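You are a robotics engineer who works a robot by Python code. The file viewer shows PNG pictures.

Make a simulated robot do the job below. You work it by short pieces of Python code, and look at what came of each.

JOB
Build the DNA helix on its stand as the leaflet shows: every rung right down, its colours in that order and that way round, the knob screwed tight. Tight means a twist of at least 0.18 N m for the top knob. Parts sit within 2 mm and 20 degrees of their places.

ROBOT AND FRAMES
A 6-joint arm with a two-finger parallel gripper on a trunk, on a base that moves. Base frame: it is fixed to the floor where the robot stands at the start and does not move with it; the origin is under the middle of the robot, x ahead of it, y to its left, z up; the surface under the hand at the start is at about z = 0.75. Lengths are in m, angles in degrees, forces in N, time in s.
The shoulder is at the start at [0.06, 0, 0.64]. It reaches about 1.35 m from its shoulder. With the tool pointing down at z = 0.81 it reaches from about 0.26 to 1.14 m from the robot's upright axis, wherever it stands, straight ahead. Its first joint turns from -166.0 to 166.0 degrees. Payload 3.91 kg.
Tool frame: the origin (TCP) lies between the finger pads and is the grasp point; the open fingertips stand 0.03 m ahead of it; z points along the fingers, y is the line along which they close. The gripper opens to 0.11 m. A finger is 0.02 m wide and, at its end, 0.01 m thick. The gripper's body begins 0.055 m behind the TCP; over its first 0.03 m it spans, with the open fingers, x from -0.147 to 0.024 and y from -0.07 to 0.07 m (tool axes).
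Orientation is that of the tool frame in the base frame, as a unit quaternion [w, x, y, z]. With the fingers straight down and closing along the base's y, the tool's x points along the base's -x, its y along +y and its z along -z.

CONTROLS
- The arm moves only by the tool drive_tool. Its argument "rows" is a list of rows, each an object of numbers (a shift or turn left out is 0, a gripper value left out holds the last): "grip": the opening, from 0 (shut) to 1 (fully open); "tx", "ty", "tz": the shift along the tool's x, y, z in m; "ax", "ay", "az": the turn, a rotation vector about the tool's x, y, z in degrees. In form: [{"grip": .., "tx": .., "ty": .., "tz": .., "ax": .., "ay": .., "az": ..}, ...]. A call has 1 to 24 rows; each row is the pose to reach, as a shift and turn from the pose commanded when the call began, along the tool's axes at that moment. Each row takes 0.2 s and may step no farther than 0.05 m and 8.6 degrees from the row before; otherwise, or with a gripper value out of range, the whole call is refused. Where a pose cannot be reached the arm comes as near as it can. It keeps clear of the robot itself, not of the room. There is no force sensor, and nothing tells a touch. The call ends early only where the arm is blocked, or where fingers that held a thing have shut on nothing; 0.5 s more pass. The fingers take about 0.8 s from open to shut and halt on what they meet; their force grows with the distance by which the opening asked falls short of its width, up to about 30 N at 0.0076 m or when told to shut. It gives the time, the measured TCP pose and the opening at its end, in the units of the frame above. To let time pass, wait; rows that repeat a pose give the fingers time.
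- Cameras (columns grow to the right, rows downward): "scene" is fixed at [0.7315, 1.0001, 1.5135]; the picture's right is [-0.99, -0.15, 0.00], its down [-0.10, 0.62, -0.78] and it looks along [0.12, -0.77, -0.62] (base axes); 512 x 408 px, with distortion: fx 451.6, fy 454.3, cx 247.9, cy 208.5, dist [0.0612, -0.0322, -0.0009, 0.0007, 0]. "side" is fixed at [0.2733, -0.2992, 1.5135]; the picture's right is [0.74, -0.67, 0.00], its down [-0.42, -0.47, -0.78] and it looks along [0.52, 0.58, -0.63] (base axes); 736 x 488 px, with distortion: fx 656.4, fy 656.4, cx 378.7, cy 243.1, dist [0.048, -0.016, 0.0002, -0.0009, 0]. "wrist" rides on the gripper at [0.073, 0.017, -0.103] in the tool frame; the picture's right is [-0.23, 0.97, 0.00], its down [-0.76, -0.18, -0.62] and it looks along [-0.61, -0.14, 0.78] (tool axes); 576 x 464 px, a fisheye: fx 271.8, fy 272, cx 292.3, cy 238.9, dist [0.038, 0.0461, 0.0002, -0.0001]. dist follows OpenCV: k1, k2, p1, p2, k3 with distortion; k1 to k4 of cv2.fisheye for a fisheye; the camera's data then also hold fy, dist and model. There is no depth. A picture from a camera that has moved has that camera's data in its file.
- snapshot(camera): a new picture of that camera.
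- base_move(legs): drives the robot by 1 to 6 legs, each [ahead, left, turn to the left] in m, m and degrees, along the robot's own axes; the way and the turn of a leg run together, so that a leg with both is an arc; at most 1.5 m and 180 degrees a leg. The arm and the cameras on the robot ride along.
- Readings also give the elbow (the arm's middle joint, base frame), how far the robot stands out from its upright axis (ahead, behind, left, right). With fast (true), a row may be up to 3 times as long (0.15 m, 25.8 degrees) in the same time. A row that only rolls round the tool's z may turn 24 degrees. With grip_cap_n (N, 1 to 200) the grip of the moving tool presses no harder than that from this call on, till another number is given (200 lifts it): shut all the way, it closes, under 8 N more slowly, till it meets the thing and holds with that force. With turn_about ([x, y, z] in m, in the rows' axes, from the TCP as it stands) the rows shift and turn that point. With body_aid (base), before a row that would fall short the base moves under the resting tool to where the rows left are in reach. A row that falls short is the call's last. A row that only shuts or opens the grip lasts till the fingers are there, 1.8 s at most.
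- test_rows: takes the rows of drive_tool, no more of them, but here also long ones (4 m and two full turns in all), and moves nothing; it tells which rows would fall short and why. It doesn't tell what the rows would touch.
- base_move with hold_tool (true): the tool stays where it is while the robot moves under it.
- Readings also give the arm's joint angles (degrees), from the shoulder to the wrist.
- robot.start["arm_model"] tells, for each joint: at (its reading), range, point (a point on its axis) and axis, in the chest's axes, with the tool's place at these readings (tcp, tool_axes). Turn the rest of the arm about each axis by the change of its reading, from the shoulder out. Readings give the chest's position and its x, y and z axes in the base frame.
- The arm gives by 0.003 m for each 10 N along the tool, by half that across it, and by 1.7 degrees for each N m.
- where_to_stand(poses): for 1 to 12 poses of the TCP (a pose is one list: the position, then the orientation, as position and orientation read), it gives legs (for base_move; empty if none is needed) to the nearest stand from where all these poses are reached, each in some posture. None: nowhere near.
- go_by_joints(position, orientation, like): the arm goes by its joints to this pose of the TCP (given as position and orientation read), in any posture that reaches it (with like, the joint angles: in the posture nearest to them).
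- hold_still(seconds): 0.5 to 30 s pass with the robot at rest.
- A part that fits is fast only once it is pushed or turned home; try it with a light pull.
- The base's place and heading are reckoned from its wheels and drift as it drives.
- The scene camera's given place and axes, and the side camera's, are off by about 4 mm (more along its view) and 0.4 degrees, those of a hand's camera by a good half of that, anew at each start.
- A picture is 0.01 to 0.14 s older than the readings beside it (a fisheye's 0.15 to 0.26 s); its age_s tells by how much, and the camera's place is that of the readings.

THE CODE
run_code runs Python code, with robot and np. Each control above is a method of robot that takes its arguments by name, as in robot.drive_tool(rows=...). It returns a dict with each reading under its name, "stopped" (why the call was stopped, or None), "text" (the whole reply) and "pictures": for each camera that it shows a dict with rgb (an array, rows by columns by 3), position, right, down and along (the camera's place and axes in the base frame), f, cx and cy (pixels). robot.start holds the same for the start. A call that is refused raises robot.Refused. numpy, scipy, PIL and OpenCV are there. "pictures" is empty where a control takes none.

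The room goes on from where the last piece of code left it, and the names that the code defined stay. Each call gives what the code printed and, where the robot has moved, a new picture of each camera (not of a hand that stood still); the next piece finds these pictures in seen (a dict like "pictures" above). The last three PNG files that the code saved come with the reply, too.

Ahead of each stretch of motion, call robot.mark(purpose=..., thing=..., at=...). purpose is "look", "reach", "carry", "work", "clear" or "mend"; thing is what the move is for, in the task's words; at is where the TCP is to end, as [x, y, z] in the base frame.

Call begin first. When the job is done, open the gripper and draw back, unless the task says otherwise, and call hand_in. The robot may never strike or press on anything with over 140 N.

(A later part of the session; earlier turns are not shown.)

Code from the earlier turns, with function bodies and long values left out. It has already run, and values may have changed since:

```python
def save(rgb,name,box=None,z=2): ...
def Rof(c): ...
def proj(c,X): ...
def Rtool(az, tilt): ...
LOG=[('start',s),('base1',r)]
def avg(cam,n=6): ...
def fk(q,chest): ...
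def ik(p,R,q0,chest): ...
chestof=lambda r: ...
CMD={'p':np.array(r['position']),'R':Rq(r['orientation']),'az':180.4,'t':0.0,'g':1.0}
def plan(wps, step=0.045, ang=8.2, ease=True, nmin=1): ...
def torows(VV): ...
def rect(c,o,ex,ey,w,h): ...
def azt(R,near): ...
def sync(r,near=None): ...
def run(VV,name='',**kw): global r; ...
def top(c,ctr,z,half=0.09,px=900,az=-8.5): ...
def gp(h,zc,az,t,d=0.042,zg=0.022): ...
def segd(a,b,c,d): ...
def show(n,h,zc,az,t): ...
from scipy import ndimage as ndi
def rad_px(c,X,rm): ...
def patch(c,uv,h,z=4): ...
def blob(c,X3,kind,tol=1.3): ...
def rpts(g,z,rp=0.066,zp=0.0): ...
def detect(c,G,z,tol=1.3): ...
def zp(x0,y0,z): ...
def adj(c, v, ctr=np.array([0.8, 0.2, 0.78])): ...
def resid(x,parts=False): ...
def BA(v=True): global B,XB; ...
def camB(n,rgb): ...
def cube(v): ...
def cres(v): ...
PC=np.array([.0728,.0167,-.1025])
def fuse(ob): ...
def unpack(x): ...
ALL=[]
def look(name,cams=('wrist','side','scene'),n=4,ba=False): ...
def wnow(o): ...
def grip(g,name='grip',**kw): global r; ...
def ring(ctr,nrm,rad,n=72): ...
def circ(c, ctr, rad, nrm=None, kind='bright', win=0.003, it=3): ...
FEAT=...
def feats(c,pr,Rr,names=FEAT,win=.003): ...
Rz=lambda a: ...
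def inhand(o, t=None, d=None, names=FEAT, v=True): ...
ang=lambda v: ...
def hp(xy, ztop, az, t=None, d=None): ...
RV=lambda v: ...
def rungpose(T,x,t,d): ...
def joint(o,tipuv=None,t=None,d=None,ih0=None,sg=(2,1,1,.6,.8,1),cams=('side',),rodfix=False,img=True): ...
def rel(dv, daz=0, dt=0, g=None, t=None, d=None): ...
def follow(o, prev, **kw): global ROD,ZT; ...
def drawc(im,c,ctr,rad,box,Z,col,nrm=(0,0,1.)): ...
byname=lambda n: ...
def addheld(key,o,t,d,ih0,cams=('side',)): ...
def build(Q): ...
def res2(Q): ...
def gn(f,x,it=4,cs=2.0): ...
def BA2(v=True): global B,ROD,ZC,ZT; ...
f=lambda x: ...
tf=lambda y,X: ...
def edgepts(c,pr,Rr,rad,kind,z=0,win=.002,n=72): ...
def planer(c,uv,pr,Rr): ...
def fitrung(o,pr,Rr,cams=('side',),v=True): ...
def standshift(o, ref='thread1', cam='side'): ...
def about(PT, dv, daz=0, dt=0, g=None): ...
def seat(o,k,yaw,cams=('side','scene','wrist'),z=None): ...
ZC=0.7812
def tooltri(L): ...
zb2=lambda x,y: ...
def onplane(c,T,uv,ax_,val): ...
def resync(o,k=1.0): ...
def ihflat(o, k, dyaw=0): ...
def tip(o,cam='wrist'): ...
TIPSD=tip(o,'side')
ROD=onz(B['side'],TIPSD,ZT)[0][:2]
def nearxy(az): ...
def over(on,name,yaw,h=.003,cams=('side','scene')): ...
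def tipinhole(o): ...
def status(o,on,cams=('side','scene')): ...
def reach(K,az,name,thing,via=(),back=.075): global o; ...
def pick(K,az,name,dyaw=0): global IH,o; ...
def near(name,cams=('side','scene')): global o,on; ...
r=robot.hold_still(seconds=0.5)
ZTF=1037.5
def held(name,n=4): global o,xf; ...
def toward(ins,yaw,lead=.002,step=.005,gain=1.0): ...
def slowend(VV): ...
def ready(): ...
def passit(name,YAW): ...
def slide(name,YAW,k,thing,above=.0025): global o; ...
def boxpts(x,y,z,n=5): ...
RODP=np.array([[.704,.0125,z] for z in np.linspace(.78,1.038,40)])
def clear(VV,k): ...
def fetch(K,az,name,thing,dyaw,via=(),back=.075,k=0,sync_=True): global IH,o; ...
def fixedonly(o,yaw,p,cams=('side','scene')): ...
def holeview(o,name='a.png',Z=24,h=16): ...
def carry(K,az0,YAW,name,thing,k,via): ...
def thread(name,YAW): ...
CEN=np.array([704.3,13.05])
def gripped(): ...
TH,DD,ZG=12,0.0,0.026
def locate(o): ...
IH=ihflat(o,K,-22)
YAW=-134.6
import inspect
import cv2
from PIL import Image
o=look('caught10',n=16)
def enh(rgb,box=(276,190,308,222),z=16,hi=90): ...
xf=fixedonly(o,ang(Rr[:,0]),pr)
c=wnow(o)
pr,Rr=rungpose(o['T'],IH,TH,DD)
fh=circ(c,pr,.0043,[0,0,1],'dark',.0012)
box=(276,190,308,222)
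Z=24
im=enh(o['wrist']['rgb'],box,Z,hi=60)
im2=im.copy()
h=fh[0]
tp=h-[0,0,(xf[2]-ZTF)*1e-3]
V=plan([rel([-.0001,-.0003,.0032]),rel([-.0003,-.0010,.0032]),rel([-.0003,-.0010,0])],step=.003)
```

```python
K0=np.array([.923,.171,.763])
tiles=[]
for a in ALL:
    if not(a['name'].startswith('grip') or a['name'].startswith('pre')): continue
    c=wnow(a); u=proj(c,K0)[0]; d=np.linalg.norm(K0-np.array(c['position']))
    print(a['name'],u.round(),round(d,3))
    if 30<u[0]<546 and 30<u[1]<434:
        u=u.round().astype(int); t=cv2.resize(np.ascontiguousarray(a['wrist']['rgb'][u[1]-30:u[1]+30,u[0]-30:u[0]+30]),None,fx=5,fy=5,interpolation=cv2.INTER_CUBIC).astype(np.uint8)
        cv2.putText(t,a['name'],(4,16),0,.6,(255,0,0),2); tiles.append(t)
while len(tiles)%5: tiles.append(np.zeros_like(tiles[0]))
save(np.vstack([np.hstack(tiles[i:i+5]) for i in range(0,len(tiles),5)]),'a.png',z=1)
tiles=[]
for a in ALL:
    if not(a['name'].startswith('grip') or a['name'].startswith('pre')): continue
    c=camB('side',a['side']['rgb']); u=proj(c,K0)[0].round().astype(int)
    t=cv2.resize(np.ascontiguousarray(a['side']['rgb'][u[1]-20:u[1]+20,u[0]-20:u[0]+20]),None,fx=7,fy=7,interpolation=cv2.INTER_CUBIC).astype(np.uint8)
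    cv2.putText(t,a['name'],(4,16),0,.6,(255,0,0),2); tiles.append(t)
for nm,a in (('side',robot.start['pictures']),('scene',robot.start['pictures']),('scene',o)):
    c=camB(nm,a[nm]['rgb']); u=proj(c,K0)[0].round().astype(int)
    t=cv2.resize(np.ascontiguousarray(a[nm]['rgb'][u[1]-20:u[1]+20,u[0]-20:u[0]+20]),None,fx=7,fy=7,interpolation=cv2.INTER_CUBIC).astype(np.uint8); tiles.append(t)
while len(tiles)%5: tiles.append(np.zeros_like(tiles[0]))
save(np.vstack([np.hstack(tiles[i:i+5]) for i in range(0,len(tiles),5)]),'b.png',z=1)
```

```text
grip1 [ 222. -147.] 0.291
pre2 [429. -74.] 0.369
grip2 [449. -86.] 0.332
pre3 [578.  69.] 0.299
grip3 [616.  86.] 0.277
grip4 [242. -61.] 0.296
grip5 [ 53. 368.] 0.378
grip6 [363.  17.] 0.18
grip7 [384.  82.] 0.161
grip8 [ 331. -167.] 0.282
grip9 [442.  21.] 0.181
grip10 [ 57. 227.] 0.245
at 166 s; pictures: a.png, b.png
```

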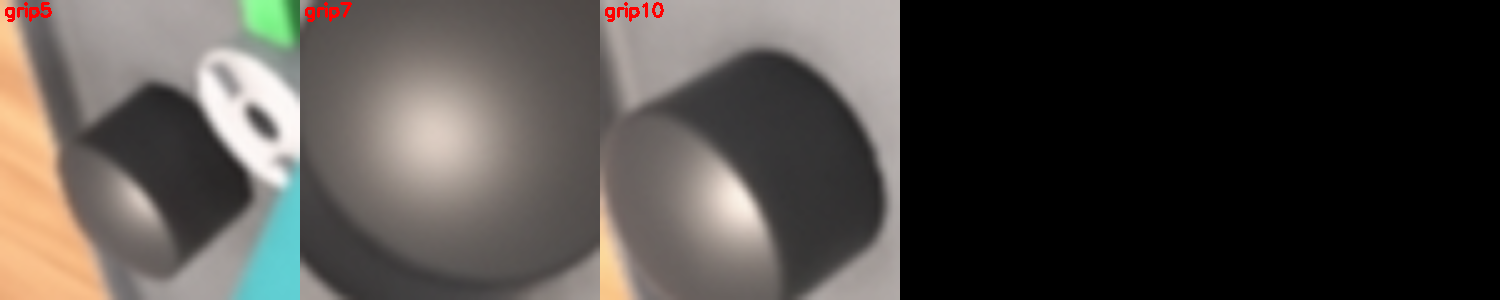

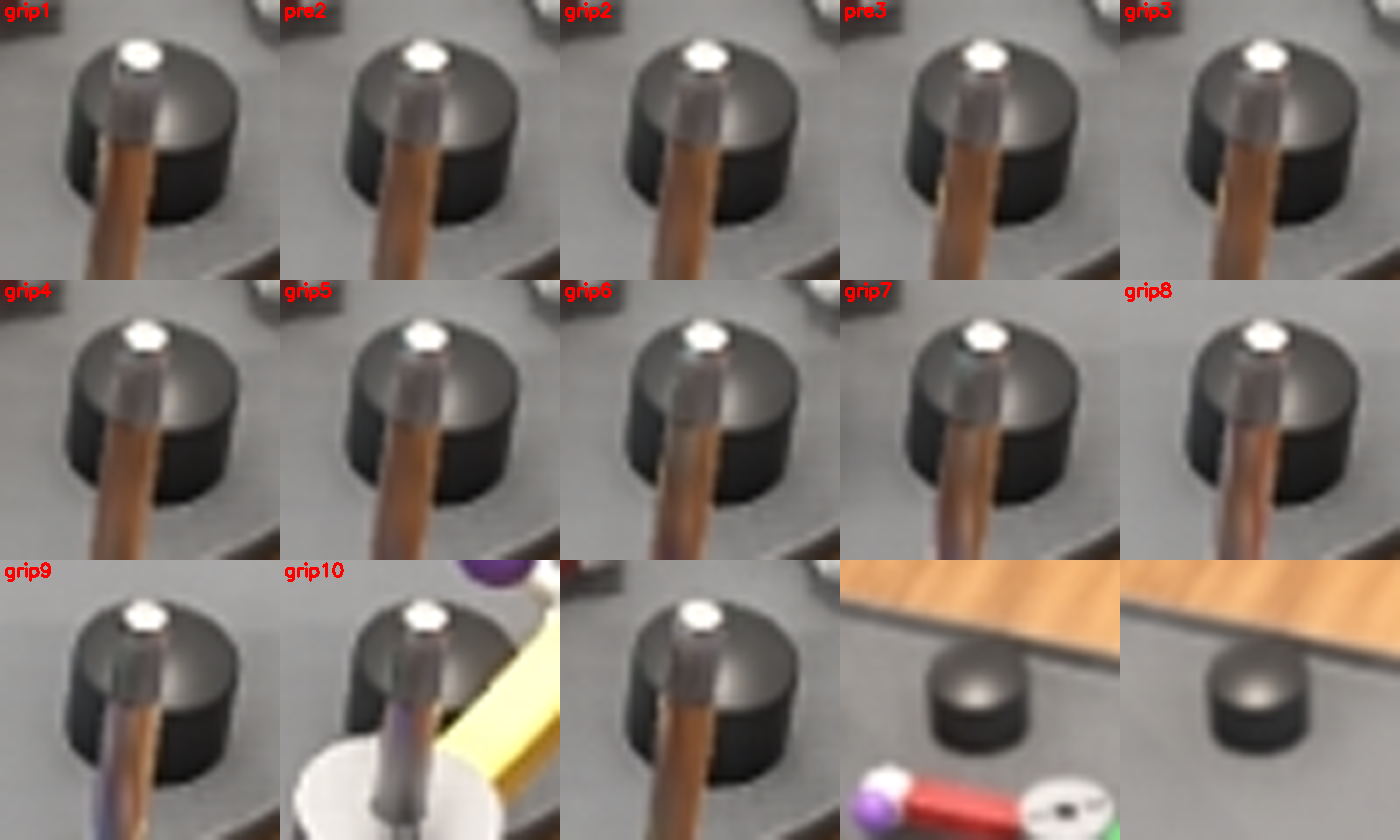

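```python
from scipy.spatial import ConvexHull
TT=np.linspace(0,2*np.pi,120,endpoint=False)
def kpts(x,axis=np.eye(3)):
    # x: cx, cy, z0, h, r, dome (mm)
    U=np.c_[np.cos(TT),np.sin(TT),0*TT]; P=[U*x[4],U*x[4]+[0,0,x[3]]]+[U*x[4]*s+[0,0,x[3]+x[5]*(1-s*s)] for s in (.9,.75,.5,.2)]
    return (np.vstack(P)@axis.T+x[:3])*1e-3
def kedges(c,x,win=2.5,axis=np.eye(3),n=70):
    uv=proj(c,kpts(x,axis)); H=uv[ConvexHull(uv).vertices]; H=np.vstack([H,H[:1]]); L=np.r_[0,np.cumsum(np.linalg.norm(np.diff(H,axis=0),axis=1))]
    s=np.linspace(0,L[-1],n,endpoint=False); P=np.c_[np.interp(s,L,H[:,0]),np.interp(s,L,H[:,1])]; j=np.searchsorted(L,s,'right')-1; D=H[j+1]-H[j]; N=np.c_[D[:,1],-D[:,0]]; N/=np.linalg.norm(N,axis=1)[:,None]
    N*=np.sign(((P-P.mean(0))*N).sum(1))[:,None]; t=np.linspace(-win,win,51); Q=P[:,None]+N[:,None]*t[None,:,None]
    v=ndi.map_coordinates(c['rgb'].astype(float).mean(2),[Q[...,1],Q[...,0]],order=3,mode='nearest'); g=ndi.gaussian_filter1d(v,.5/(t[1]-t[0]),axis=1,order=1,mode='nearest')/(t[1]-t[0])
    k=g.argmax(1); ok=(k>0)&(k<50)&(g.max(1)>10)&(P[:,1]>3)
    return (P+N*t[k][:,None])[ok],N[ok]
def kres(c,x,E,axis=np.eye(3)):
    uv=proj(c,kpts(x,axis)); return (uv@E[1].T).max(0)-(E[0]*E[1]).sum(1)
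def ktile(c,x,E=None,S=380,axis=np.eye(3),m=8):
    uv=proj(c,kpts(x,axis)); u=((uv.min(0)+uv.max(0))/2).round().astype(int); h=int((uv.max(0)-uv.min(0)).max()/2+m); Z=S/(2*h)
    pad=np.pad(c['rgb'],((80,80),(80,80),(0,0))); t=cv2.resize(np.ascontiguousarray(pad[u[1]-h+80:u[1]+h+80,u[0]-h+80:u[0]+h+80]),(S,S),interpolation=cv2.INTER_CUBIC)
    for p in (uv[:240:3]-u+h+.5)*Z: cv2.circle(t,(int(p[0]),int(p[1])),1,(255,0,0),-1)
    if E is not None:
        for p in (E[0]-u+h+.5)*Z: cv2.circle(t,(int(p[0]),int(p[1])),1,(0,255,0),-1)
    return t
CS=[wnow(byname(n)) for n in ('grip5','grip7','grip10','grip9','grip6')]+[camB('side',byname('grip8')['side']['rgb']),camB('scene',o['scene']['rgb'])]
xk=np.array([923,171,753.3,20,17,2.5])
for w in (6,4,2.5,2):
    Es=[kedges(c,xk,w if c['model']=='fisheye' else min(w,3)) for c in CS]
    f=lambda x:np.concatenate([kres(c,x,E)/(.7 if c['model']=='fisheye' else .3) for c,E in zip(CS,Es)]+[[(x[2]-753.3)/.1,(x[5]-2.5)/1]])
    xk,sv=gn(f,xk); print(xk.round(2),sv.round(2),[round(np.sqrt((kres(c,xk,E)**2).mean()),2) for c,E in zip(CS,Es)])
for c,E in zip(CS,Es):
    y,_=gn(lambda y:kres(c,np.r_[y[:2],xk[2:4],y[2],xk[5]],E),xk[[0,1,4]]); print(y.round(2))
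T=[ktile(c,xk,E) for c,E in zip(CS,Es)]; T.append(T[0]*0); save(np.vstack([np.hstack(T[:4]),np.hstack(T[4:])]),'a.png',z=1)
```

```text
[925.16 171.44 754.61  22.24  18.52   2.5 ] [0.04 0.05 0.11 0.18 0.04 1.  ] [np.float64(2.53), np.float64(1.37), np.float64(2.24), np.float64(0.36), np.float64(0.42), np.float64(1.1), np.float64(0.59)]
[925.32 171.52 754.44  23.6   18.6    2.5 ] [0.04 0.05 0.1  0.16 0.04 1.  ] [np.float64(1.86), np.float64(1.42), np.float64(2.05), np.float64(0.28), np.float64(0.54), np.float64(0.66), np.float64(0.82)]
[925.32 171.55 754.41  23.76  18.58   2.5 ] [0.04 0.05 0.1  0.16 0.04 1.  ] [np.float64(1.46), np.float64(1.32), np.float64(1.63), np.float64(0.28), np.float64(0.55), np.float64(0.28), np.float64(0.78)]
[925.3  171.52 754.36  23.72  18.59   2.5 ] [0.04 0.05 0.1  0.16 0.04 1.  ] [np.float64(1.22), np.float64(1.08), np.float64(1.38), np.float64(0.29), np.float64(0.55), np.float64(0.27), np.float64(0.63)]
[927.35 171.83  18.52]
[924.51 171.73  18.62]
[926.93 170.17  18.72]
[925.52 171.51  18.63]
[925.13 170.8   18.85]
[924.62 171.3   18.7 ]
[925.57 170.46  19.08]
at 166 s; pictures: a.png
```

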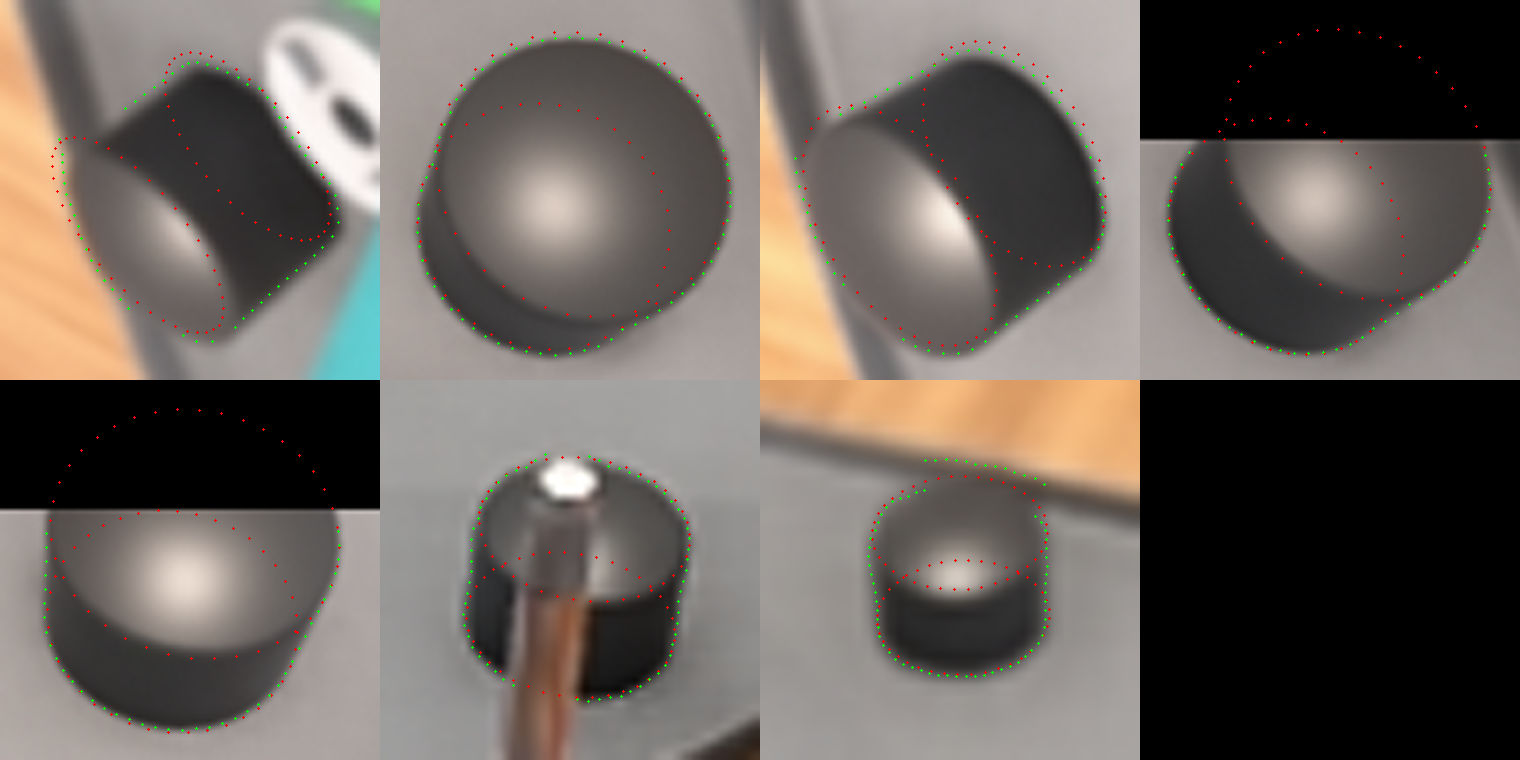

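```python
KN=np.array([.9251,.1714])
ch=chestof(r)
for az,t in ((-112,0),(-60,0),(0,0),(-70,5),(-70,10),(25,5),(25,10)):
    q,e=ik(np.r_[KN,.7863],Rtool(az,t),r['joint angles'],ch); pts=fk(q,ch)[2]
    print(az,t,np.round(q,1),'elbow',pts[3].round(3),pts[4].round(3),'wrist',pts[5].round(3),'rod-axis dist',round(segd(pts[4],pts[5],RODP[0],RODP[-1]),3))
    HEL=np.array([np.r_[ROD,ZC+.024*j]+Rz(-98.6+36*(j-1))@FEAT[n][0] for j in range(1,11) for n in('pf','pn','wf','wn')])
    d=[segd(pts[4],pts[5],h,h+[0,0,1e-4]) for h in HEL]; print('   balls',round(min(d),3),HEL[np.argmin(d)].round(3))
print(robot.start['arm_model']); print(r['text'])
for a in ALL:
    if a['name'].startswith('grip'):
        pts=fk(a['q'],ch)[2]; print(a['name'],round(segd(pts[4],pts[5],RODP[0],RODP[-1]),3),a['cmd']['az'],a['cmd']['p'])
```

```text
-112 0 [ -3.9  30.3   0.   79.   -0.1  70.6 -42.6] elbow [ 0.445 -0.057  1.129] [0.608 0.021 1.115] wrist [0.925 0.171 0.991] rod-axis dist 0.066
   balls 0.044 [0.734 0.071 1.021]
-60 0 [ -3.9  30.3   0.   79.   -0.1  70.6 -94.6] elbow [ 0.445 -0.057  1.129] [0.608 0.021 1.115] wrist [0.925 0.171 0.991] rod-axis dist 0.066
   balls 0.044 [0.734 0.071 1.021]
0 0 [  -3.9   30.3    0.    79.    -0.1   70.6 -154.6] elbow [ 0.445 -0.057  1.129] [0.608 0.021 1.115] wrist [0.925 0.171 0.991] rod-axis dist 0.066
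   balls 0.044 [0.734 0.071 1.021]
-70 5 [ -5.1  30.5   0.   78.7  -5.3  71.3 -81.7] elbow [ 0.443 -0.05   1.128] [0.605 0.031 1.114] wrist [0.919 0.188 0.991] rod-axis dist 0.076
   balls 0.048 [0.734 0.071 1.021]
-70 10 [ -6.3  30.8   0.   78.5 -10.5  72.2 -79. ] elbow [ 0.442 -0.042  1.126] [0.602 0.042 1.112] wrist [0.913 0.205 0.988] rod-axis dist 0.085
   balls 0.055 [0.734 0.071 1.021]
25 5 [  -4.    28.6    0.    81.9   -0.1   64.5 -179.6] elbow [ 0.431 -0.063  1.139] [0.594 0.014 1.121] wrist [0.909 0.164 0.991] rod-axis dist 0.065
   balls 0.041 [0.734 0.071 1.021]
25 10 [  -4.    27.     0.    84.8   -0.1   58.2 -179.5] elbow [ 0.418 -0.069  1.148] [0.581 0.008 1.126] wrist [0.893 0.156 0.988] rod-axis dist 0.063
   balls 0.037 [0.734 0.071 1.021]
{'at': [-24.82, -3.65, 0.0, 97.31, -0.05, 86.24, 24.82], 'range': [[-164.0, 164.0], [-84.0, 118.0], [0.0, 0.0], [2.0, 147.0], [-164.0, 164.0], [-115.0, 115.0], [-172.0, 172.0]], 'point': [[-0.0013, -0.0004, -0.1493], [-0.0016, -0.0005, 0.0007], [-0.0124, -0.0054, 0.1781], [0.0044, 0.0026, 0.5952], [0.1656, 0.0772, 0.6307], [0.5027, 0.233, 0.608], [0.5031, 0.2331, 0.538]], 'axis': [[0.0026, 0.0007, -1.0], [-0.4197, 0.9077, -0.0004], [0.0, 0.0, 0.0], [-0.4197, 0.9077, -0.0004], [0.906, 0.4189, -0.0611], [-0.4198, 0.9076, -0.0012], [0.0045, 0.0008, -1.0]], 'slides': [False, False, False, False, False, False, False], 'tcp': [0.5037, 0.2332, 0.403], 'tool_axes': [[-1.0, -0.0001, -0.0045], [-0.0001, 1.0, 0.0008], [0.0045, 0.0008, -1.0]]}
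time: 166.4
position: [0.7062, 0.015, 1.0363]
orientation: [-0.088, -0.554, 0.826, -0.057]
gripper_width: 0.049
joint angles: [-2.2, 4.0, 0.0, 89.7, -8.2, 94.9, -44.1]
elbow: [0.2165, -0.1652, 1.2268]
joints allow a turn about the tool's z of: [210.0, -120.0]
robot x, y, heading: [0.0801, -0.2225, 21.3]
stands out: [0.824, 0.305, 0.305, 0.305]
chest position: [0.1391, -0.2007, 0.6403]
chest axes: [[0.9309, 0.3654, -0.0034], [-0.3654, 0.9309, -0.0001], [0.0031, 0.0013, 1.0]]
grip1 0.247 -8.02737242912002 [0.6575 0.2101 0.7866]
grip2 0.329 -7.942788942447928 [0.7077 0.3778 0.7868]
grip3 0.221 -20.290978254699912 [0.9554 0.4197 0.7945]
grip4 0.293 -23.006285196672145 [0.6939 0.267  0.7873]
grip5 0.24 -166.01476062020672 [0.7417 0.4354 0.7935]
grip6 0.136 -101.6578968085685 [1.0043 0.2609 0.7935]
grip7 0.15 -8.006251487411747 [0.8687 0.2396 0.7919]
grip8 0.284 -17.956671760898267 [0.7059 0.3215 0.7917]
grip9 0.186 -23.122300352183736 [0.8791 0.2993 0.7916]
grip10 0.154 -166.07240210617752 [0.9003 0.3543 0.7917]
at 166 s; pictures: none, as the robot has not moved
```

```python
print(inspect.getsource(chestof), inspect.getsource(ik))
for sx,sy in ((0,.15),(0,.2),(0,.25),(0,.3),(0,.35),(.04,.25),(.04,.3)):
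    S=np.array([sx,sy,0])
    q,e=ik(np.r_[KN,.7863]-S,Rtool(-100,0),r['joint angles'],ch); pts=fk(q,ch)[2]+S
    d=[segd(pts[4],pts[5],h,h+[0,0,1e-4]) for h in HEL]
    q2,e=ik(np.r_[ROD,1.07]-S,Rtool(-100,0),r['joint angles'],ch)
    print((sx,sy),np.round(q,1),'rod',round(segd(pts[4],pts[5],RODP[0],RODP[-1]),3),'balls',round(min(d),3),'at rod',np.round(q2,1))
# the base's footprint after the step, drawn in the pictures
def foot(c,ctr,z=0.02):
    im=np.ascontiguousarray(c['rgb']).copy()
    for zz,col in ((0,(0,255,0)),(.35,(0,0,255))):
        X=np.c_[ctr[0]+.305*np.cos(TT),ctr[1]+.305*np.sin(TT),0*TT+zz]; Y=(X-np.array(c['position']))@Rof(c)
        for u,y in zip(proj(c,X),Y):
            if y[2]>0 and abs(u).max()<2000: cv2.circle(im,(int(u[0]),int(u[1])),2,col,-1)
    return cv2.resize(im,(512,412))
T=[foot(camB('scene',o['scene']['rgb']),(.08,.08)),foot(camB('scene',robot.start['pictures']['scene']['rgb']),(.08,.08)),foot(camB('side',byname('grip8')['side']['rgb']),(.08,.08))]+[foot(wnow(byname(n)),(.08,.08)) for n in ('grip5','over5')]+[foot(robot.start['pictures']['wrist'],(.08,.08))]
save(np.vstack([np.hstack(T[:3]),np.hstack(T[3:])]),'a.png',z=1)
print([ (n,x['robot x, y, heading']) for n,x in LOG[:8]])
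```

```text
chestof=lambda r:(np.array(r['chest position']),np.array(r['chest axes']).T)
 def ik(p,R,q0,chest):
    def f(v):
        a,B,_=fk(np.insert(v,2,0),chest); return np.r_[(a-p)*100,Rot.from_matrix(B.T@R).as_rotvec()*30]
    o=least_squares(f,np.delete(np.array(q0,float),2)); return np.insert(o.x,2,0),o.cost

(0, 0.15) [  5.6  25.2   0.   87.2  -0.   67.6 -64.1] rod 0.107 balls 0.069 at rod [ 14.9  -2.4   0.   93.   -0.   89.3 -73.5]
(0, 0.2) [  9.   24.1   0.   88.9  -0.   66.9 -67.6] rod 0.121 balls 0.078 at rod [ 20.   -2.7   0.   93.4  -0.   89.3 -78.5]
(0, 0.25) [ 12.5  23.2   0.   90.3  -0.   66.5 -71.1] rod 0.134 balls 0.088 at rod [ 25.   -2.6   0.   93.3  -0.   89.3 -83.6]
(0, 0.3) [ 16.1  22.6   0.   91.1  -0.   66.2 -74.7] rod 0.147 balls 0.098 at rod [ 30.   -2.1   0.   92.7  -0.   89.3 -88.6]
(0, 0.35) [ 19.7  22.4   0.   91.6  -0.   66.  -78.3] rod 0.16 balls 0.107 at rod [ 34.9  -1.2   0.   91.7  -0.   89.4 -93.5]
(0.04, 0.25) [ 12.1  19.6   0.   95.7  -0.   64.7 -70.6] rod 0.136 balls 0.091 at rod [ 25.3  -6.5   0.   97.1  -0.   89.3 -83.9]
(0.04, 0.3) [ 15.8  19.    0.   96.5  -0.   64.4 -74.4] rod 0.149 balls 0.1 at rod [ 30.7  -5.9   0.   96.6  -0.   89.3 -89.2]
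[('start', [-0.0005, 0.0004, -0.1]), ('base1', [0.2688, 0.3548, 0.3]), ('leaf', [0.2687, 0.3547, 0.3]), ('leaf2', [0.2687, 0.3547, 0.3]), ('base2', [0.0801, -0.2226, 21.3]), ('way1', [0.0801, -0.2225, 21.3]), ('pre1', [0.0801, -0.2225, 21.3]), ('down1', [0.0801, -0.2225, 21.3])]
at 166 s; pictures: a.png
```

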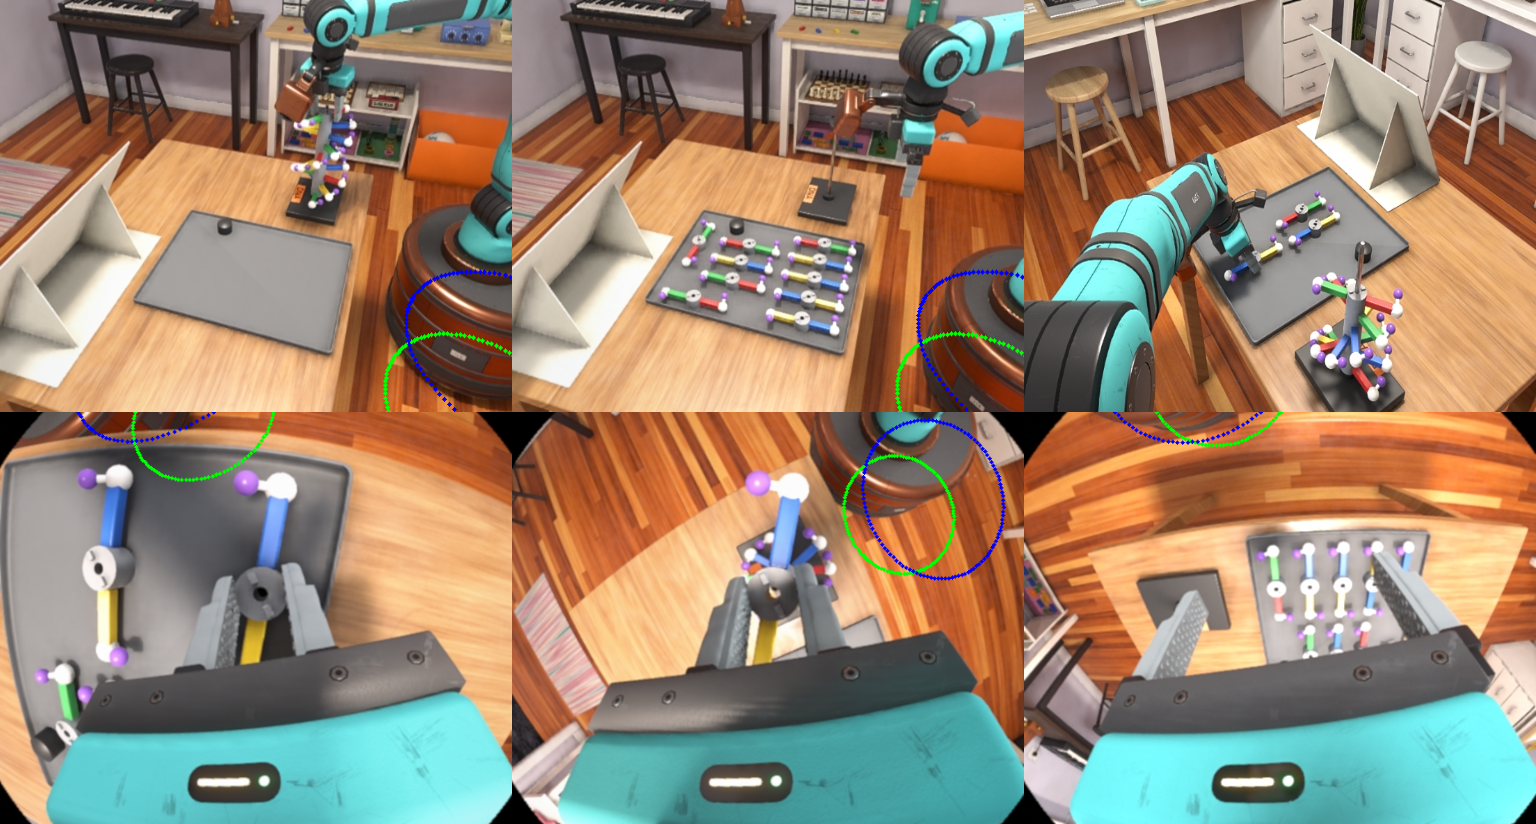

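```python
BT=np.array([.12,.20]); hd=r['robot x, y, heading']
Rb=Rz(-hd[2]); ch2=(np.r_[BT,0]+Rb@(ch[0]-np.r_[hd[:2],0]),Rb@ch[1])
q,e=ik(np.r_[KN,.7863],Rtool(-90,0),r['joint angles'],ch2); pts=fk(q,ch2)[2]
print(q.round(1),'rod',segd(pts[4],pts[5],RODP[0],RODP[-1]),'balls',min(segd(pts[4],pts[5],h,h+[0,0,1e-4]) for h in HEL))
print(ik(np.r_[ROD,1.07],Rtool(-35,0),q,ch2)[0].round(1))
p=CMD['p'].copy(); up=np.array([p[0]+.008,p[1]+.008,1.115])
robot.mark(purpose="clear",thing="rung 10 (red-green)",at=list(up))
V=plan([(p+[0.0005,0.001,.035],CMD['az'],CMD['t']-1),(up,-100,3,.47)],step=.03)
run(V,'up10'); o=look('up10',n=8); x=seat(o,10,YAW,('side','scene'))
```

```text
[  2.2  18.4   0.   97.4  -0.   64.1 -92. ] rod 0.17461902663739287 balls 0.12009808164587431
[  19.7   -3.8    0.    94.5   -0.    89.3 -164.6]
up10 t 168.1 pos [0.7136, 0.0228, 1.1138] err mm [-0.5 -1.8 -1.2] deg [-0.09  0.07 -0.07] w 0.052 q [-0.7, 3.4, 0.0, 81.8, -2.6, 96.3, -58.2]
up10 fused [0.7136 0.0237 1.1142] err [-0.5 -0.9 -0.8] [-0.07  0.06 -0.01]
rung 10 {'side': ['pf'], 'scene': ['pf', 'pn']} xy [704.2  12.7] top 1020.3 +-0.3 less k*24: 780.3 yaw -134.5 rms 0.3
at 168 s; pictures: scene, wrist, side
```

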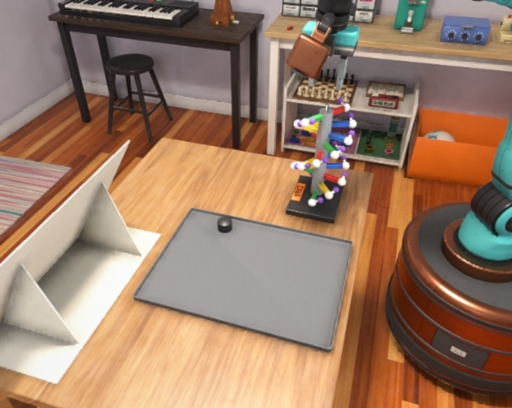

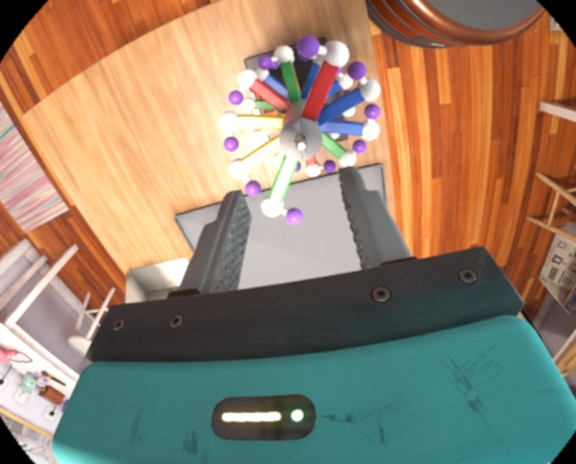

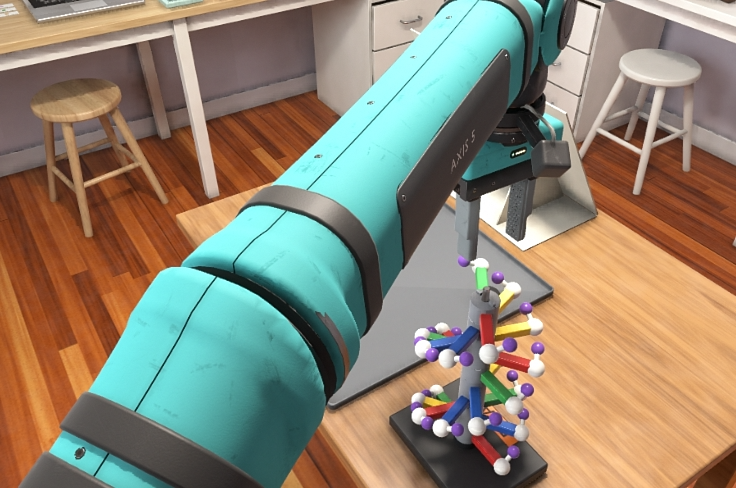

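```python
hd=r['robot x, y, heading']; D=(Rz(-hd[2])@np.r_[BT-hd[:2],0])[:2]; th=np.radians(-hd[2])
Vm=np.array([[np.sin(th),-(1-np.cos(th))],[1-np.cos(th),np.sin(th)]])/th; leg=np.linalg.solve(Vm,D); print(leg)
pe=np.r_[BT,0]+Rz(-hd[2])@(CMD['p']-np.r_[hd[:2],0])
robot.mark(purpose="reach",thing="knob",at=list(pe))
r=robot.base_move(legs=[[float(leg[0]),float(leg[1]),-float(hd[2])]]); LOG.append(('base3',r)); print(r['text'])
h2=r['robot x, y, heading']; dth=h2[2]-hd[2]
CMD.update(p=np.r_[h2[:2],0]+Rz(dth)@(CMD['p']-np.r_[hd[:2],0]),az=CMD['az']+dth); CMD['R']=Rtool(CMD['az'],CMD['t'])
o=look('base3',n=8)
```

```text
[0.118  0.4102]
time: 170.8
position: [0.798, 0.1919, 1.1143]
orientation: [-0.024, -0.489, 0.872, -0.012]
gripper_width: 0.052
joint angles: [-0.7, 3.3, 0.0, 81.8, -2.6, 96.3, -58.1]
elbow: [0.2583, 0.1958, 1.2322]
robot x, y, heading: [0.1148, 0.1949, 0.3]
stands out: [0.81, 0.305, 0.305, 0.305]
chest position: [0.1808, 0.1938, 0.6394]
chest axes: [[1.0, 0.0013, -0.0032], [-0.0013, 1.0, 0.0002], [0.0032, -0.0002, 1.0]]
base3 fused [0.7983 0.1919 1.1137] err [ 3.  -6.5 -1.3] [-0.02  0.14 -0.41]
at 171 s; pictures: scene, wrist, side
```

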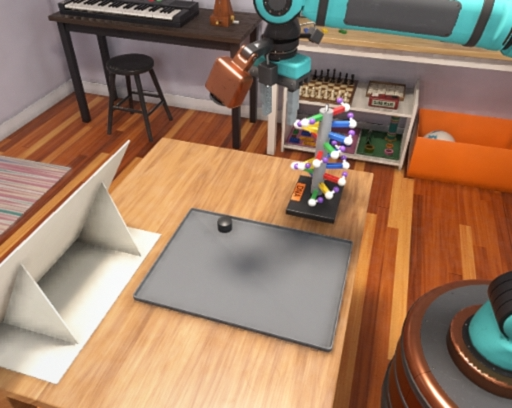

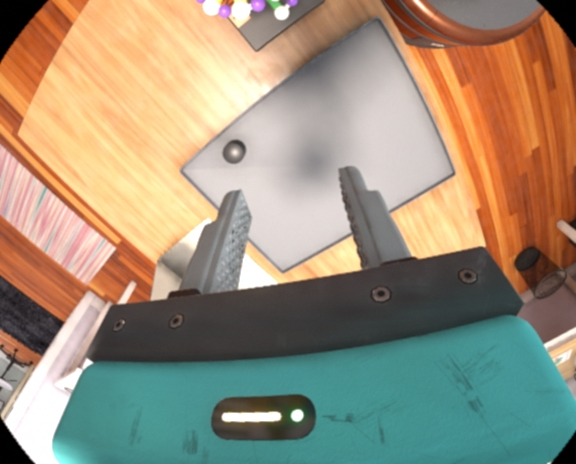

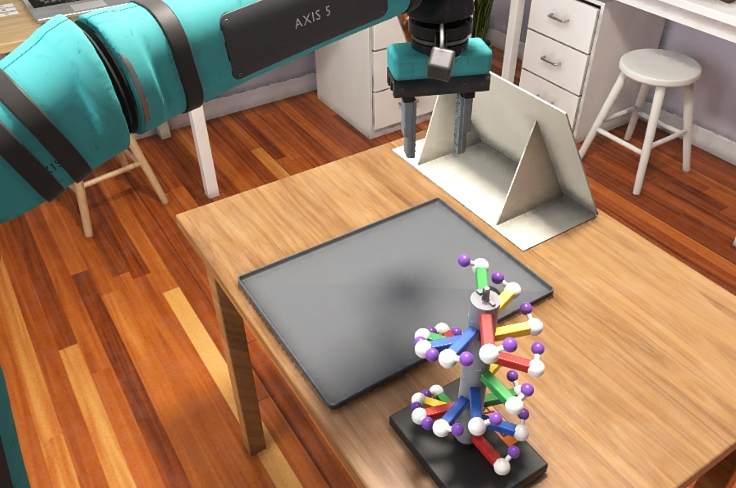

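```python
CMD['p']=o['T'][0]-Rz(-21.3)@np.array([-.5,-.9,-.8])*1e-3; CMD['az']-=.40; CMD['R']=Rtool(CMD['az'],CMD['t'])
XK=np.array([925.1,171.4,754.2,23.2,18.55,2.5])
def kfit(cs,x,free=(0,1),wins=(5,3,2,2),axis=np.eye(3),sig=None):
    x=x.copy(); free=list(free)
    for w in wins:
        Es=[kedges(c,x,w,axis) for c in cs]
        def f(y):
            z=x.copy(); z[free]=y; return np.concatenate([kres(c,z,E,axis)/.3 for c,E in zip(cs,Es)])
        y,sv=gn(f,x[free]); x[free]=y
    return x,Es
c=wnow(o); x,Es=kfit([c],XK,(0,1,4),wins=(8,5,3,2)); print('knob by wrist',x.round(1),'drift',(x-XK)[:2].round(1))
ims=[top(cc,np.array([.8,.27]),.7615,.32,640,0) for cc in (c,camB('side',o['side']['rgb']))]
save(np.hstack(ims),'a.png',z=1); save(ktile(c,x,Es[0]),'b.png',z=1)
save(o['side']['rgb'],'c.png',(465,275,505,315),20)
print(tip(o,'side'),TIPSD)
```

```text
knob by wrist [924.5 170.2 754.2  23.2  18.4   2.5] drift [-0.6 -1.2]
tip side (array([0.7041, 0.0124, 1.0378]), np.float64(0.003068928783249742), np.float64(1.0))
[486.3988 287.5226] [486.362  287.5831]
at 171 s; pictures: a.png, b.png, c.png
```

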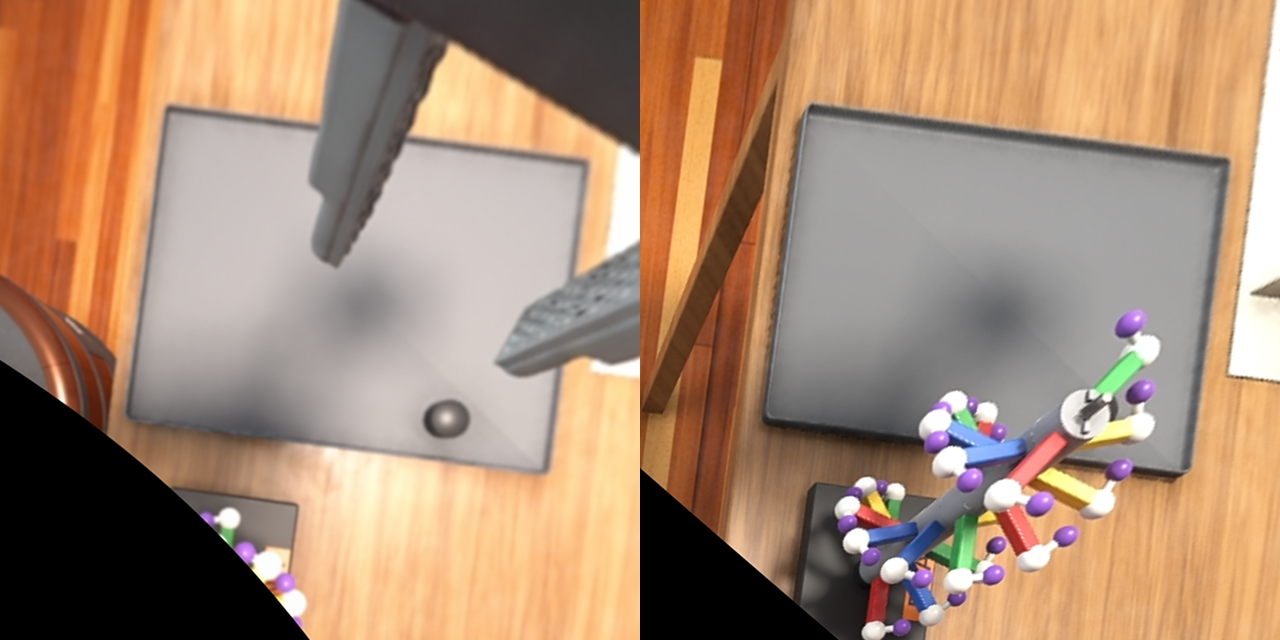

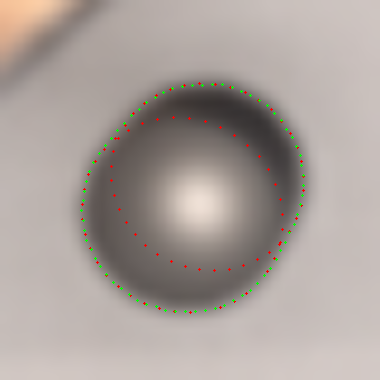

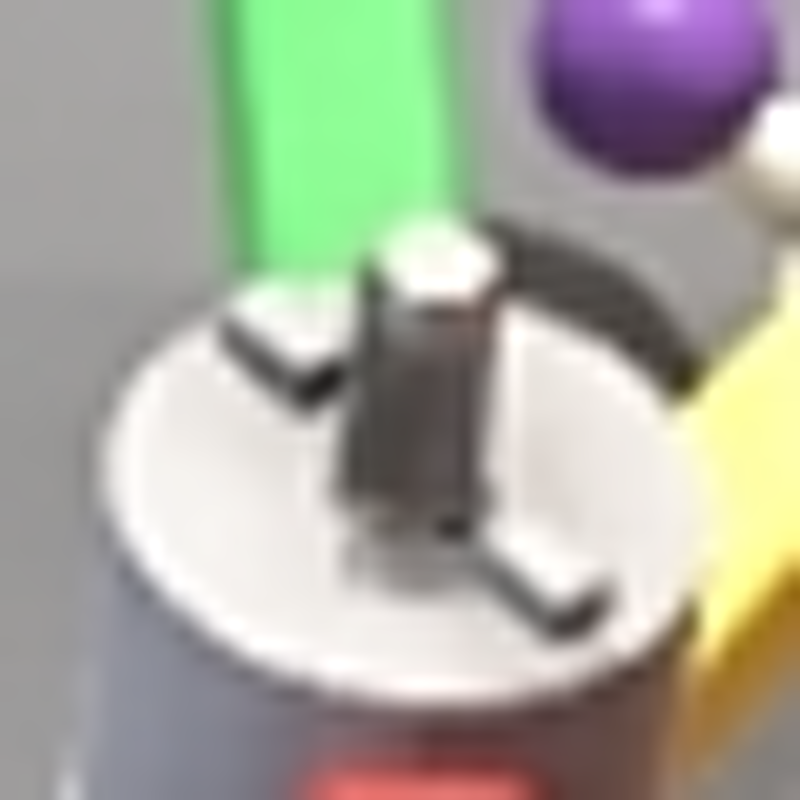

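```python
KN=np.array([.9245,.1702]); ZK=.7868
robot.mark(purpose="reach",thing="knob",at=[*KN,ZK])
V=slowend(plan([(np.r_[KN+[-.02,.004],.92],-94,.4),(np.r_[KN,ZK+.028],-90,0,.5)]))
clear(V,10); run(V,'preK'); o=look('preK',n=8)
c=wnow(o); x,Es=kfit([c],np.r_[KN*1e3,XK[2:]],(0,1,4),wins=(8,5,3,2)); print('knob by wrist',x.round(1)); save(ktile(c,x,Es[0],600),'b.png',z=1)
```

```text
clearance forearm-rod, hand-rod, hand-helix, easel [0.118 0.168 0.114 0.127] j5 max 94 j6 -92.0 -63.0
preK t 173.2 pos [0.9245, 0.1695, 0.8138] err mm [ 0.  -0.7 -1. ] deg [ 0.08  0.08 -0.16] w 0.0547 q [2.0, 17.2, 0.0, 95.7, 0.1, 66.9, -91.9]
preK fused [0.9237 0.1693 0.8134] err [-0.8 -0.9 -1.4] [ 0.06  0.05 -0.13]
knob by wrist [924.5 172.7 754.2  23.2  18.4   2.5]
at 173 s; pictures: scene, wrist, side, b.png
```

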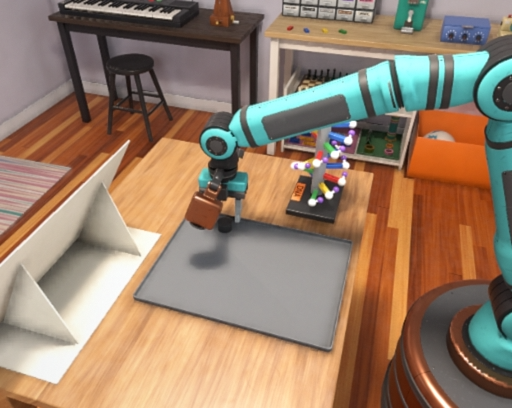

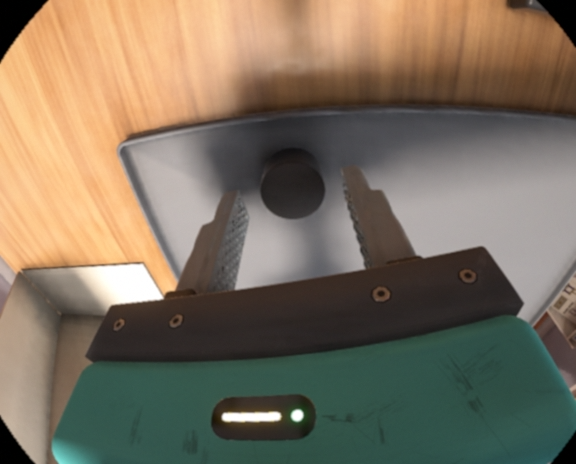

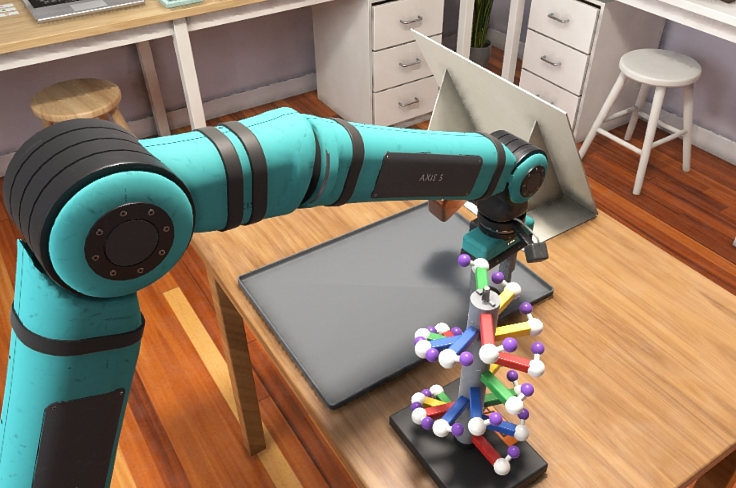

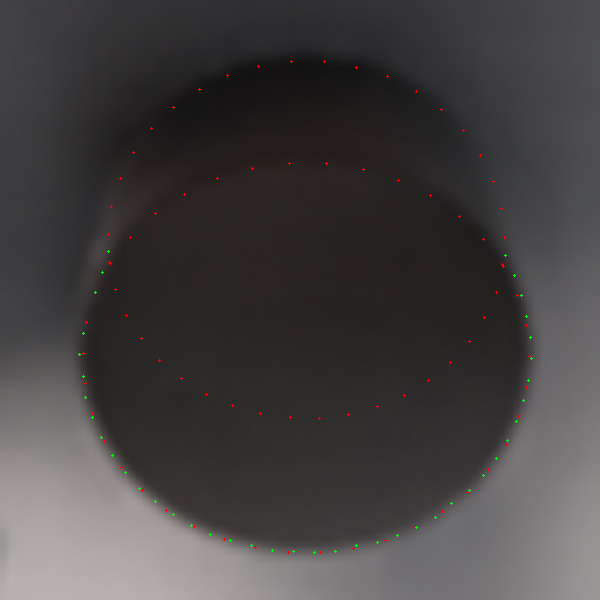

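```python
V=slowend(plan([(np.r_[.9249,.1730,ZK+.001],-90,0,.46)],step=.015))
run(V,'atK'); o=look('atK',n=12)
def kedges(c,x,win=2.5,axis=np.eye(3),n=70,thr=4):
    uv=proj(c,kpts(x,axis)); H=uv[ConvexHull(uv).vertices]; H=np.vstack([H,H[:1]]); L=np.r_[0,np.cumsum(np.linalg.norm(np.diff(H,axis=0),axis=1))]
    s=np.linspace(0,L[-1],n,endpoint=False); P=np.c_[np.interp(s,L,H[:,0]),np.interp(s,L,H[:,1])]; j=np.searchsorted(L,s,'right')-1; D=H[j+1]-H[j]; N=np.c_[D[:,1],-D[:,0]]; N/=np.linalg.norm(N,axis=1)[:,None]
    N*=np.sign(((P-P.mean(0))*N).sum(1))[:,None]; t=np.linspace(-win,win,51); Q=P[:,None]+N[:,None]*t[None,:,None]
    v=ndi.map_coordinates(c['rgb'].astype(float).mean(2),[Q[...,1],Q[...,0]],order=3,mode='nearest'); g=ndi.gaussian_filter1d(v,.5/(t[1]-t[0]),axis=1,order=1,mode='nearest')/(t[1]-t[0])
    k=g.argmax(1); ok=(k>5)&(k<45)&(g.max(1)>thr)&(P[:,1]>3)
    return (P+N*t[k][:,None])[ok],N[ok]
c=wnow(o)
for fr in ((0,1,4),(0,1,3,4)):
    x,Es=kfit([c],np.r_[924.5,172.5,753.3,24,18.4,2.5],fr,wins=(5,3,3)); print('knob by wrist',x.round(2),'less TCP',(x[:3]-o['T'][0]*1e3).round(2))
save(ktile(c,x,Es[0],600),'b.png',z=1); print(B['PC'],PC,IH)
```

```text
atK t 174.2 pos [0.923, 0.1723, 0.7863] err mm [-1.9 -0.7 -1.5] deg [ 0.08  0.24 -0.16] w 0.0517 q [1.8, 18.1, 0.0, 97.4, 0.1, 64.3, -91.7]
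atK fused [0.9235 0.1722 0.7867] err [-1.4 -0.8 -1.1] [ 0.08  0.15 -0.1 ]
knob by wrist [923.76 172.16 753.3   24.    18.35   2.5 ] less TCP [  0.28   0.   -33.43]
knob by wrist [923.63 171.75 753.3   25.05  18.04   2.5 ] less TCP [  0.15  -0.41 -33.43]
[ 0.0709  0.0166 -0.1017] [ 0.0728  0.0167 -0.1025] [ -1.0463   0.2018  -0.0905  -0.0346  -0.2464 -22.4016]
at 174 s; pictures: scene, wrist, side, b.png
```

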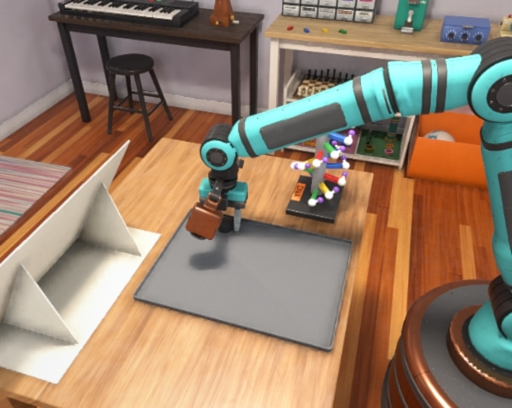

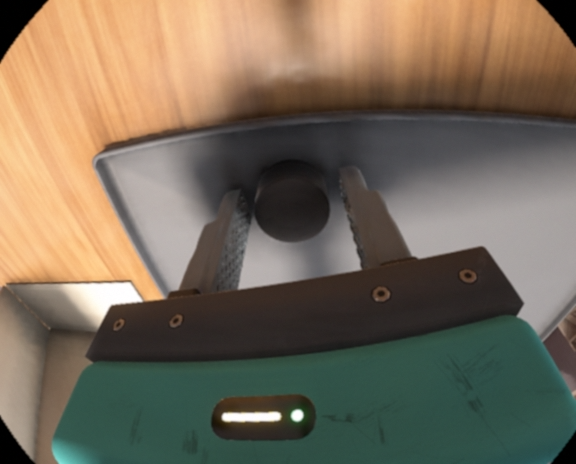

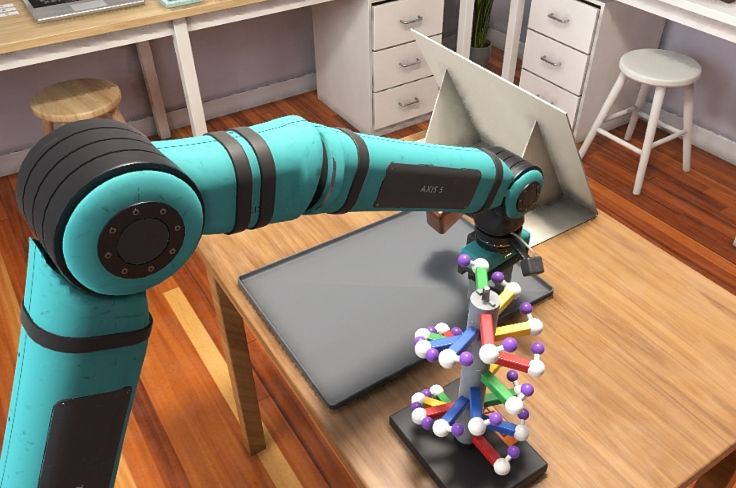

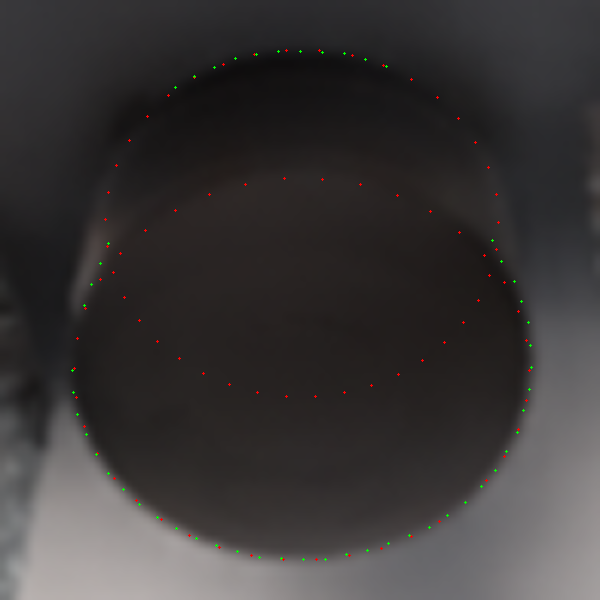

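```python
grip(0.0); o=look('gripK',n=8); assert .031<o['w']<.039
c=wnow(o); x,Es=kfit([c],np.r_[923.7,172.,753.3,24.5,18.2,2.5],(0,1),wins=(3,3)); print('knob less TCP',(x[:3]-o['T'][0]*1e3).round(2)); t1=ktile(c,x,Es[0],500)
tg=np.r_[ROD+[-.0010,.0005],1.092]
robot.mark(purpose="carry",thing="knob",at=[*ROD,1.066])
V=slowend(plan([(np.r_[.920,.171,.87],-87,0),(np.r_[.85,.12,1.085],-60,0),(np.r_[.735,.035,1.112],-40,0),(tg,-36,0)]))
m=clear(V,10); assert m[0]>.05 and m[2]>.02
run(V,'overK'); o=look('overK',n=12)
save(o['side']['rgb'],'a.png',(445,235,525,315),10); save(o['scene']['rgb'],'b.png',(300,65,360,125),12); save(t1,'c.png',z=1)
```

```text
grip 0.0364 None
gripK fused [0.9238 0.173  0.7868] err [-1.1  0.  -1. ] [ 0.14  0.12 -0.08]
knob less TCP [ -0.05   1.17 -33.52]
clearance forearm-rod, hand-rod, hand-helix, easel [0.119 0.03  0.038 0.126] j5 max 94 j6 -163.0 -92.0
overK t 179.2 pos [0.7024, 0.0127, 1.0909] err mm [-0.6 -0.2 -1.1] deg [ 0.18  0.18 -0.11] w 0.0364 q [19.3, -3.8, 0.0, 92.0, 0.1, 91.8, -163.1]
overK fused [0.7031 0.0126 1.0912] err [ 0.1 -0.3 -0.8] [ 0.21  0.15 -0.07]
at 179 s; pictures: scene, wrist, side, a.png, b.png, c.png
```

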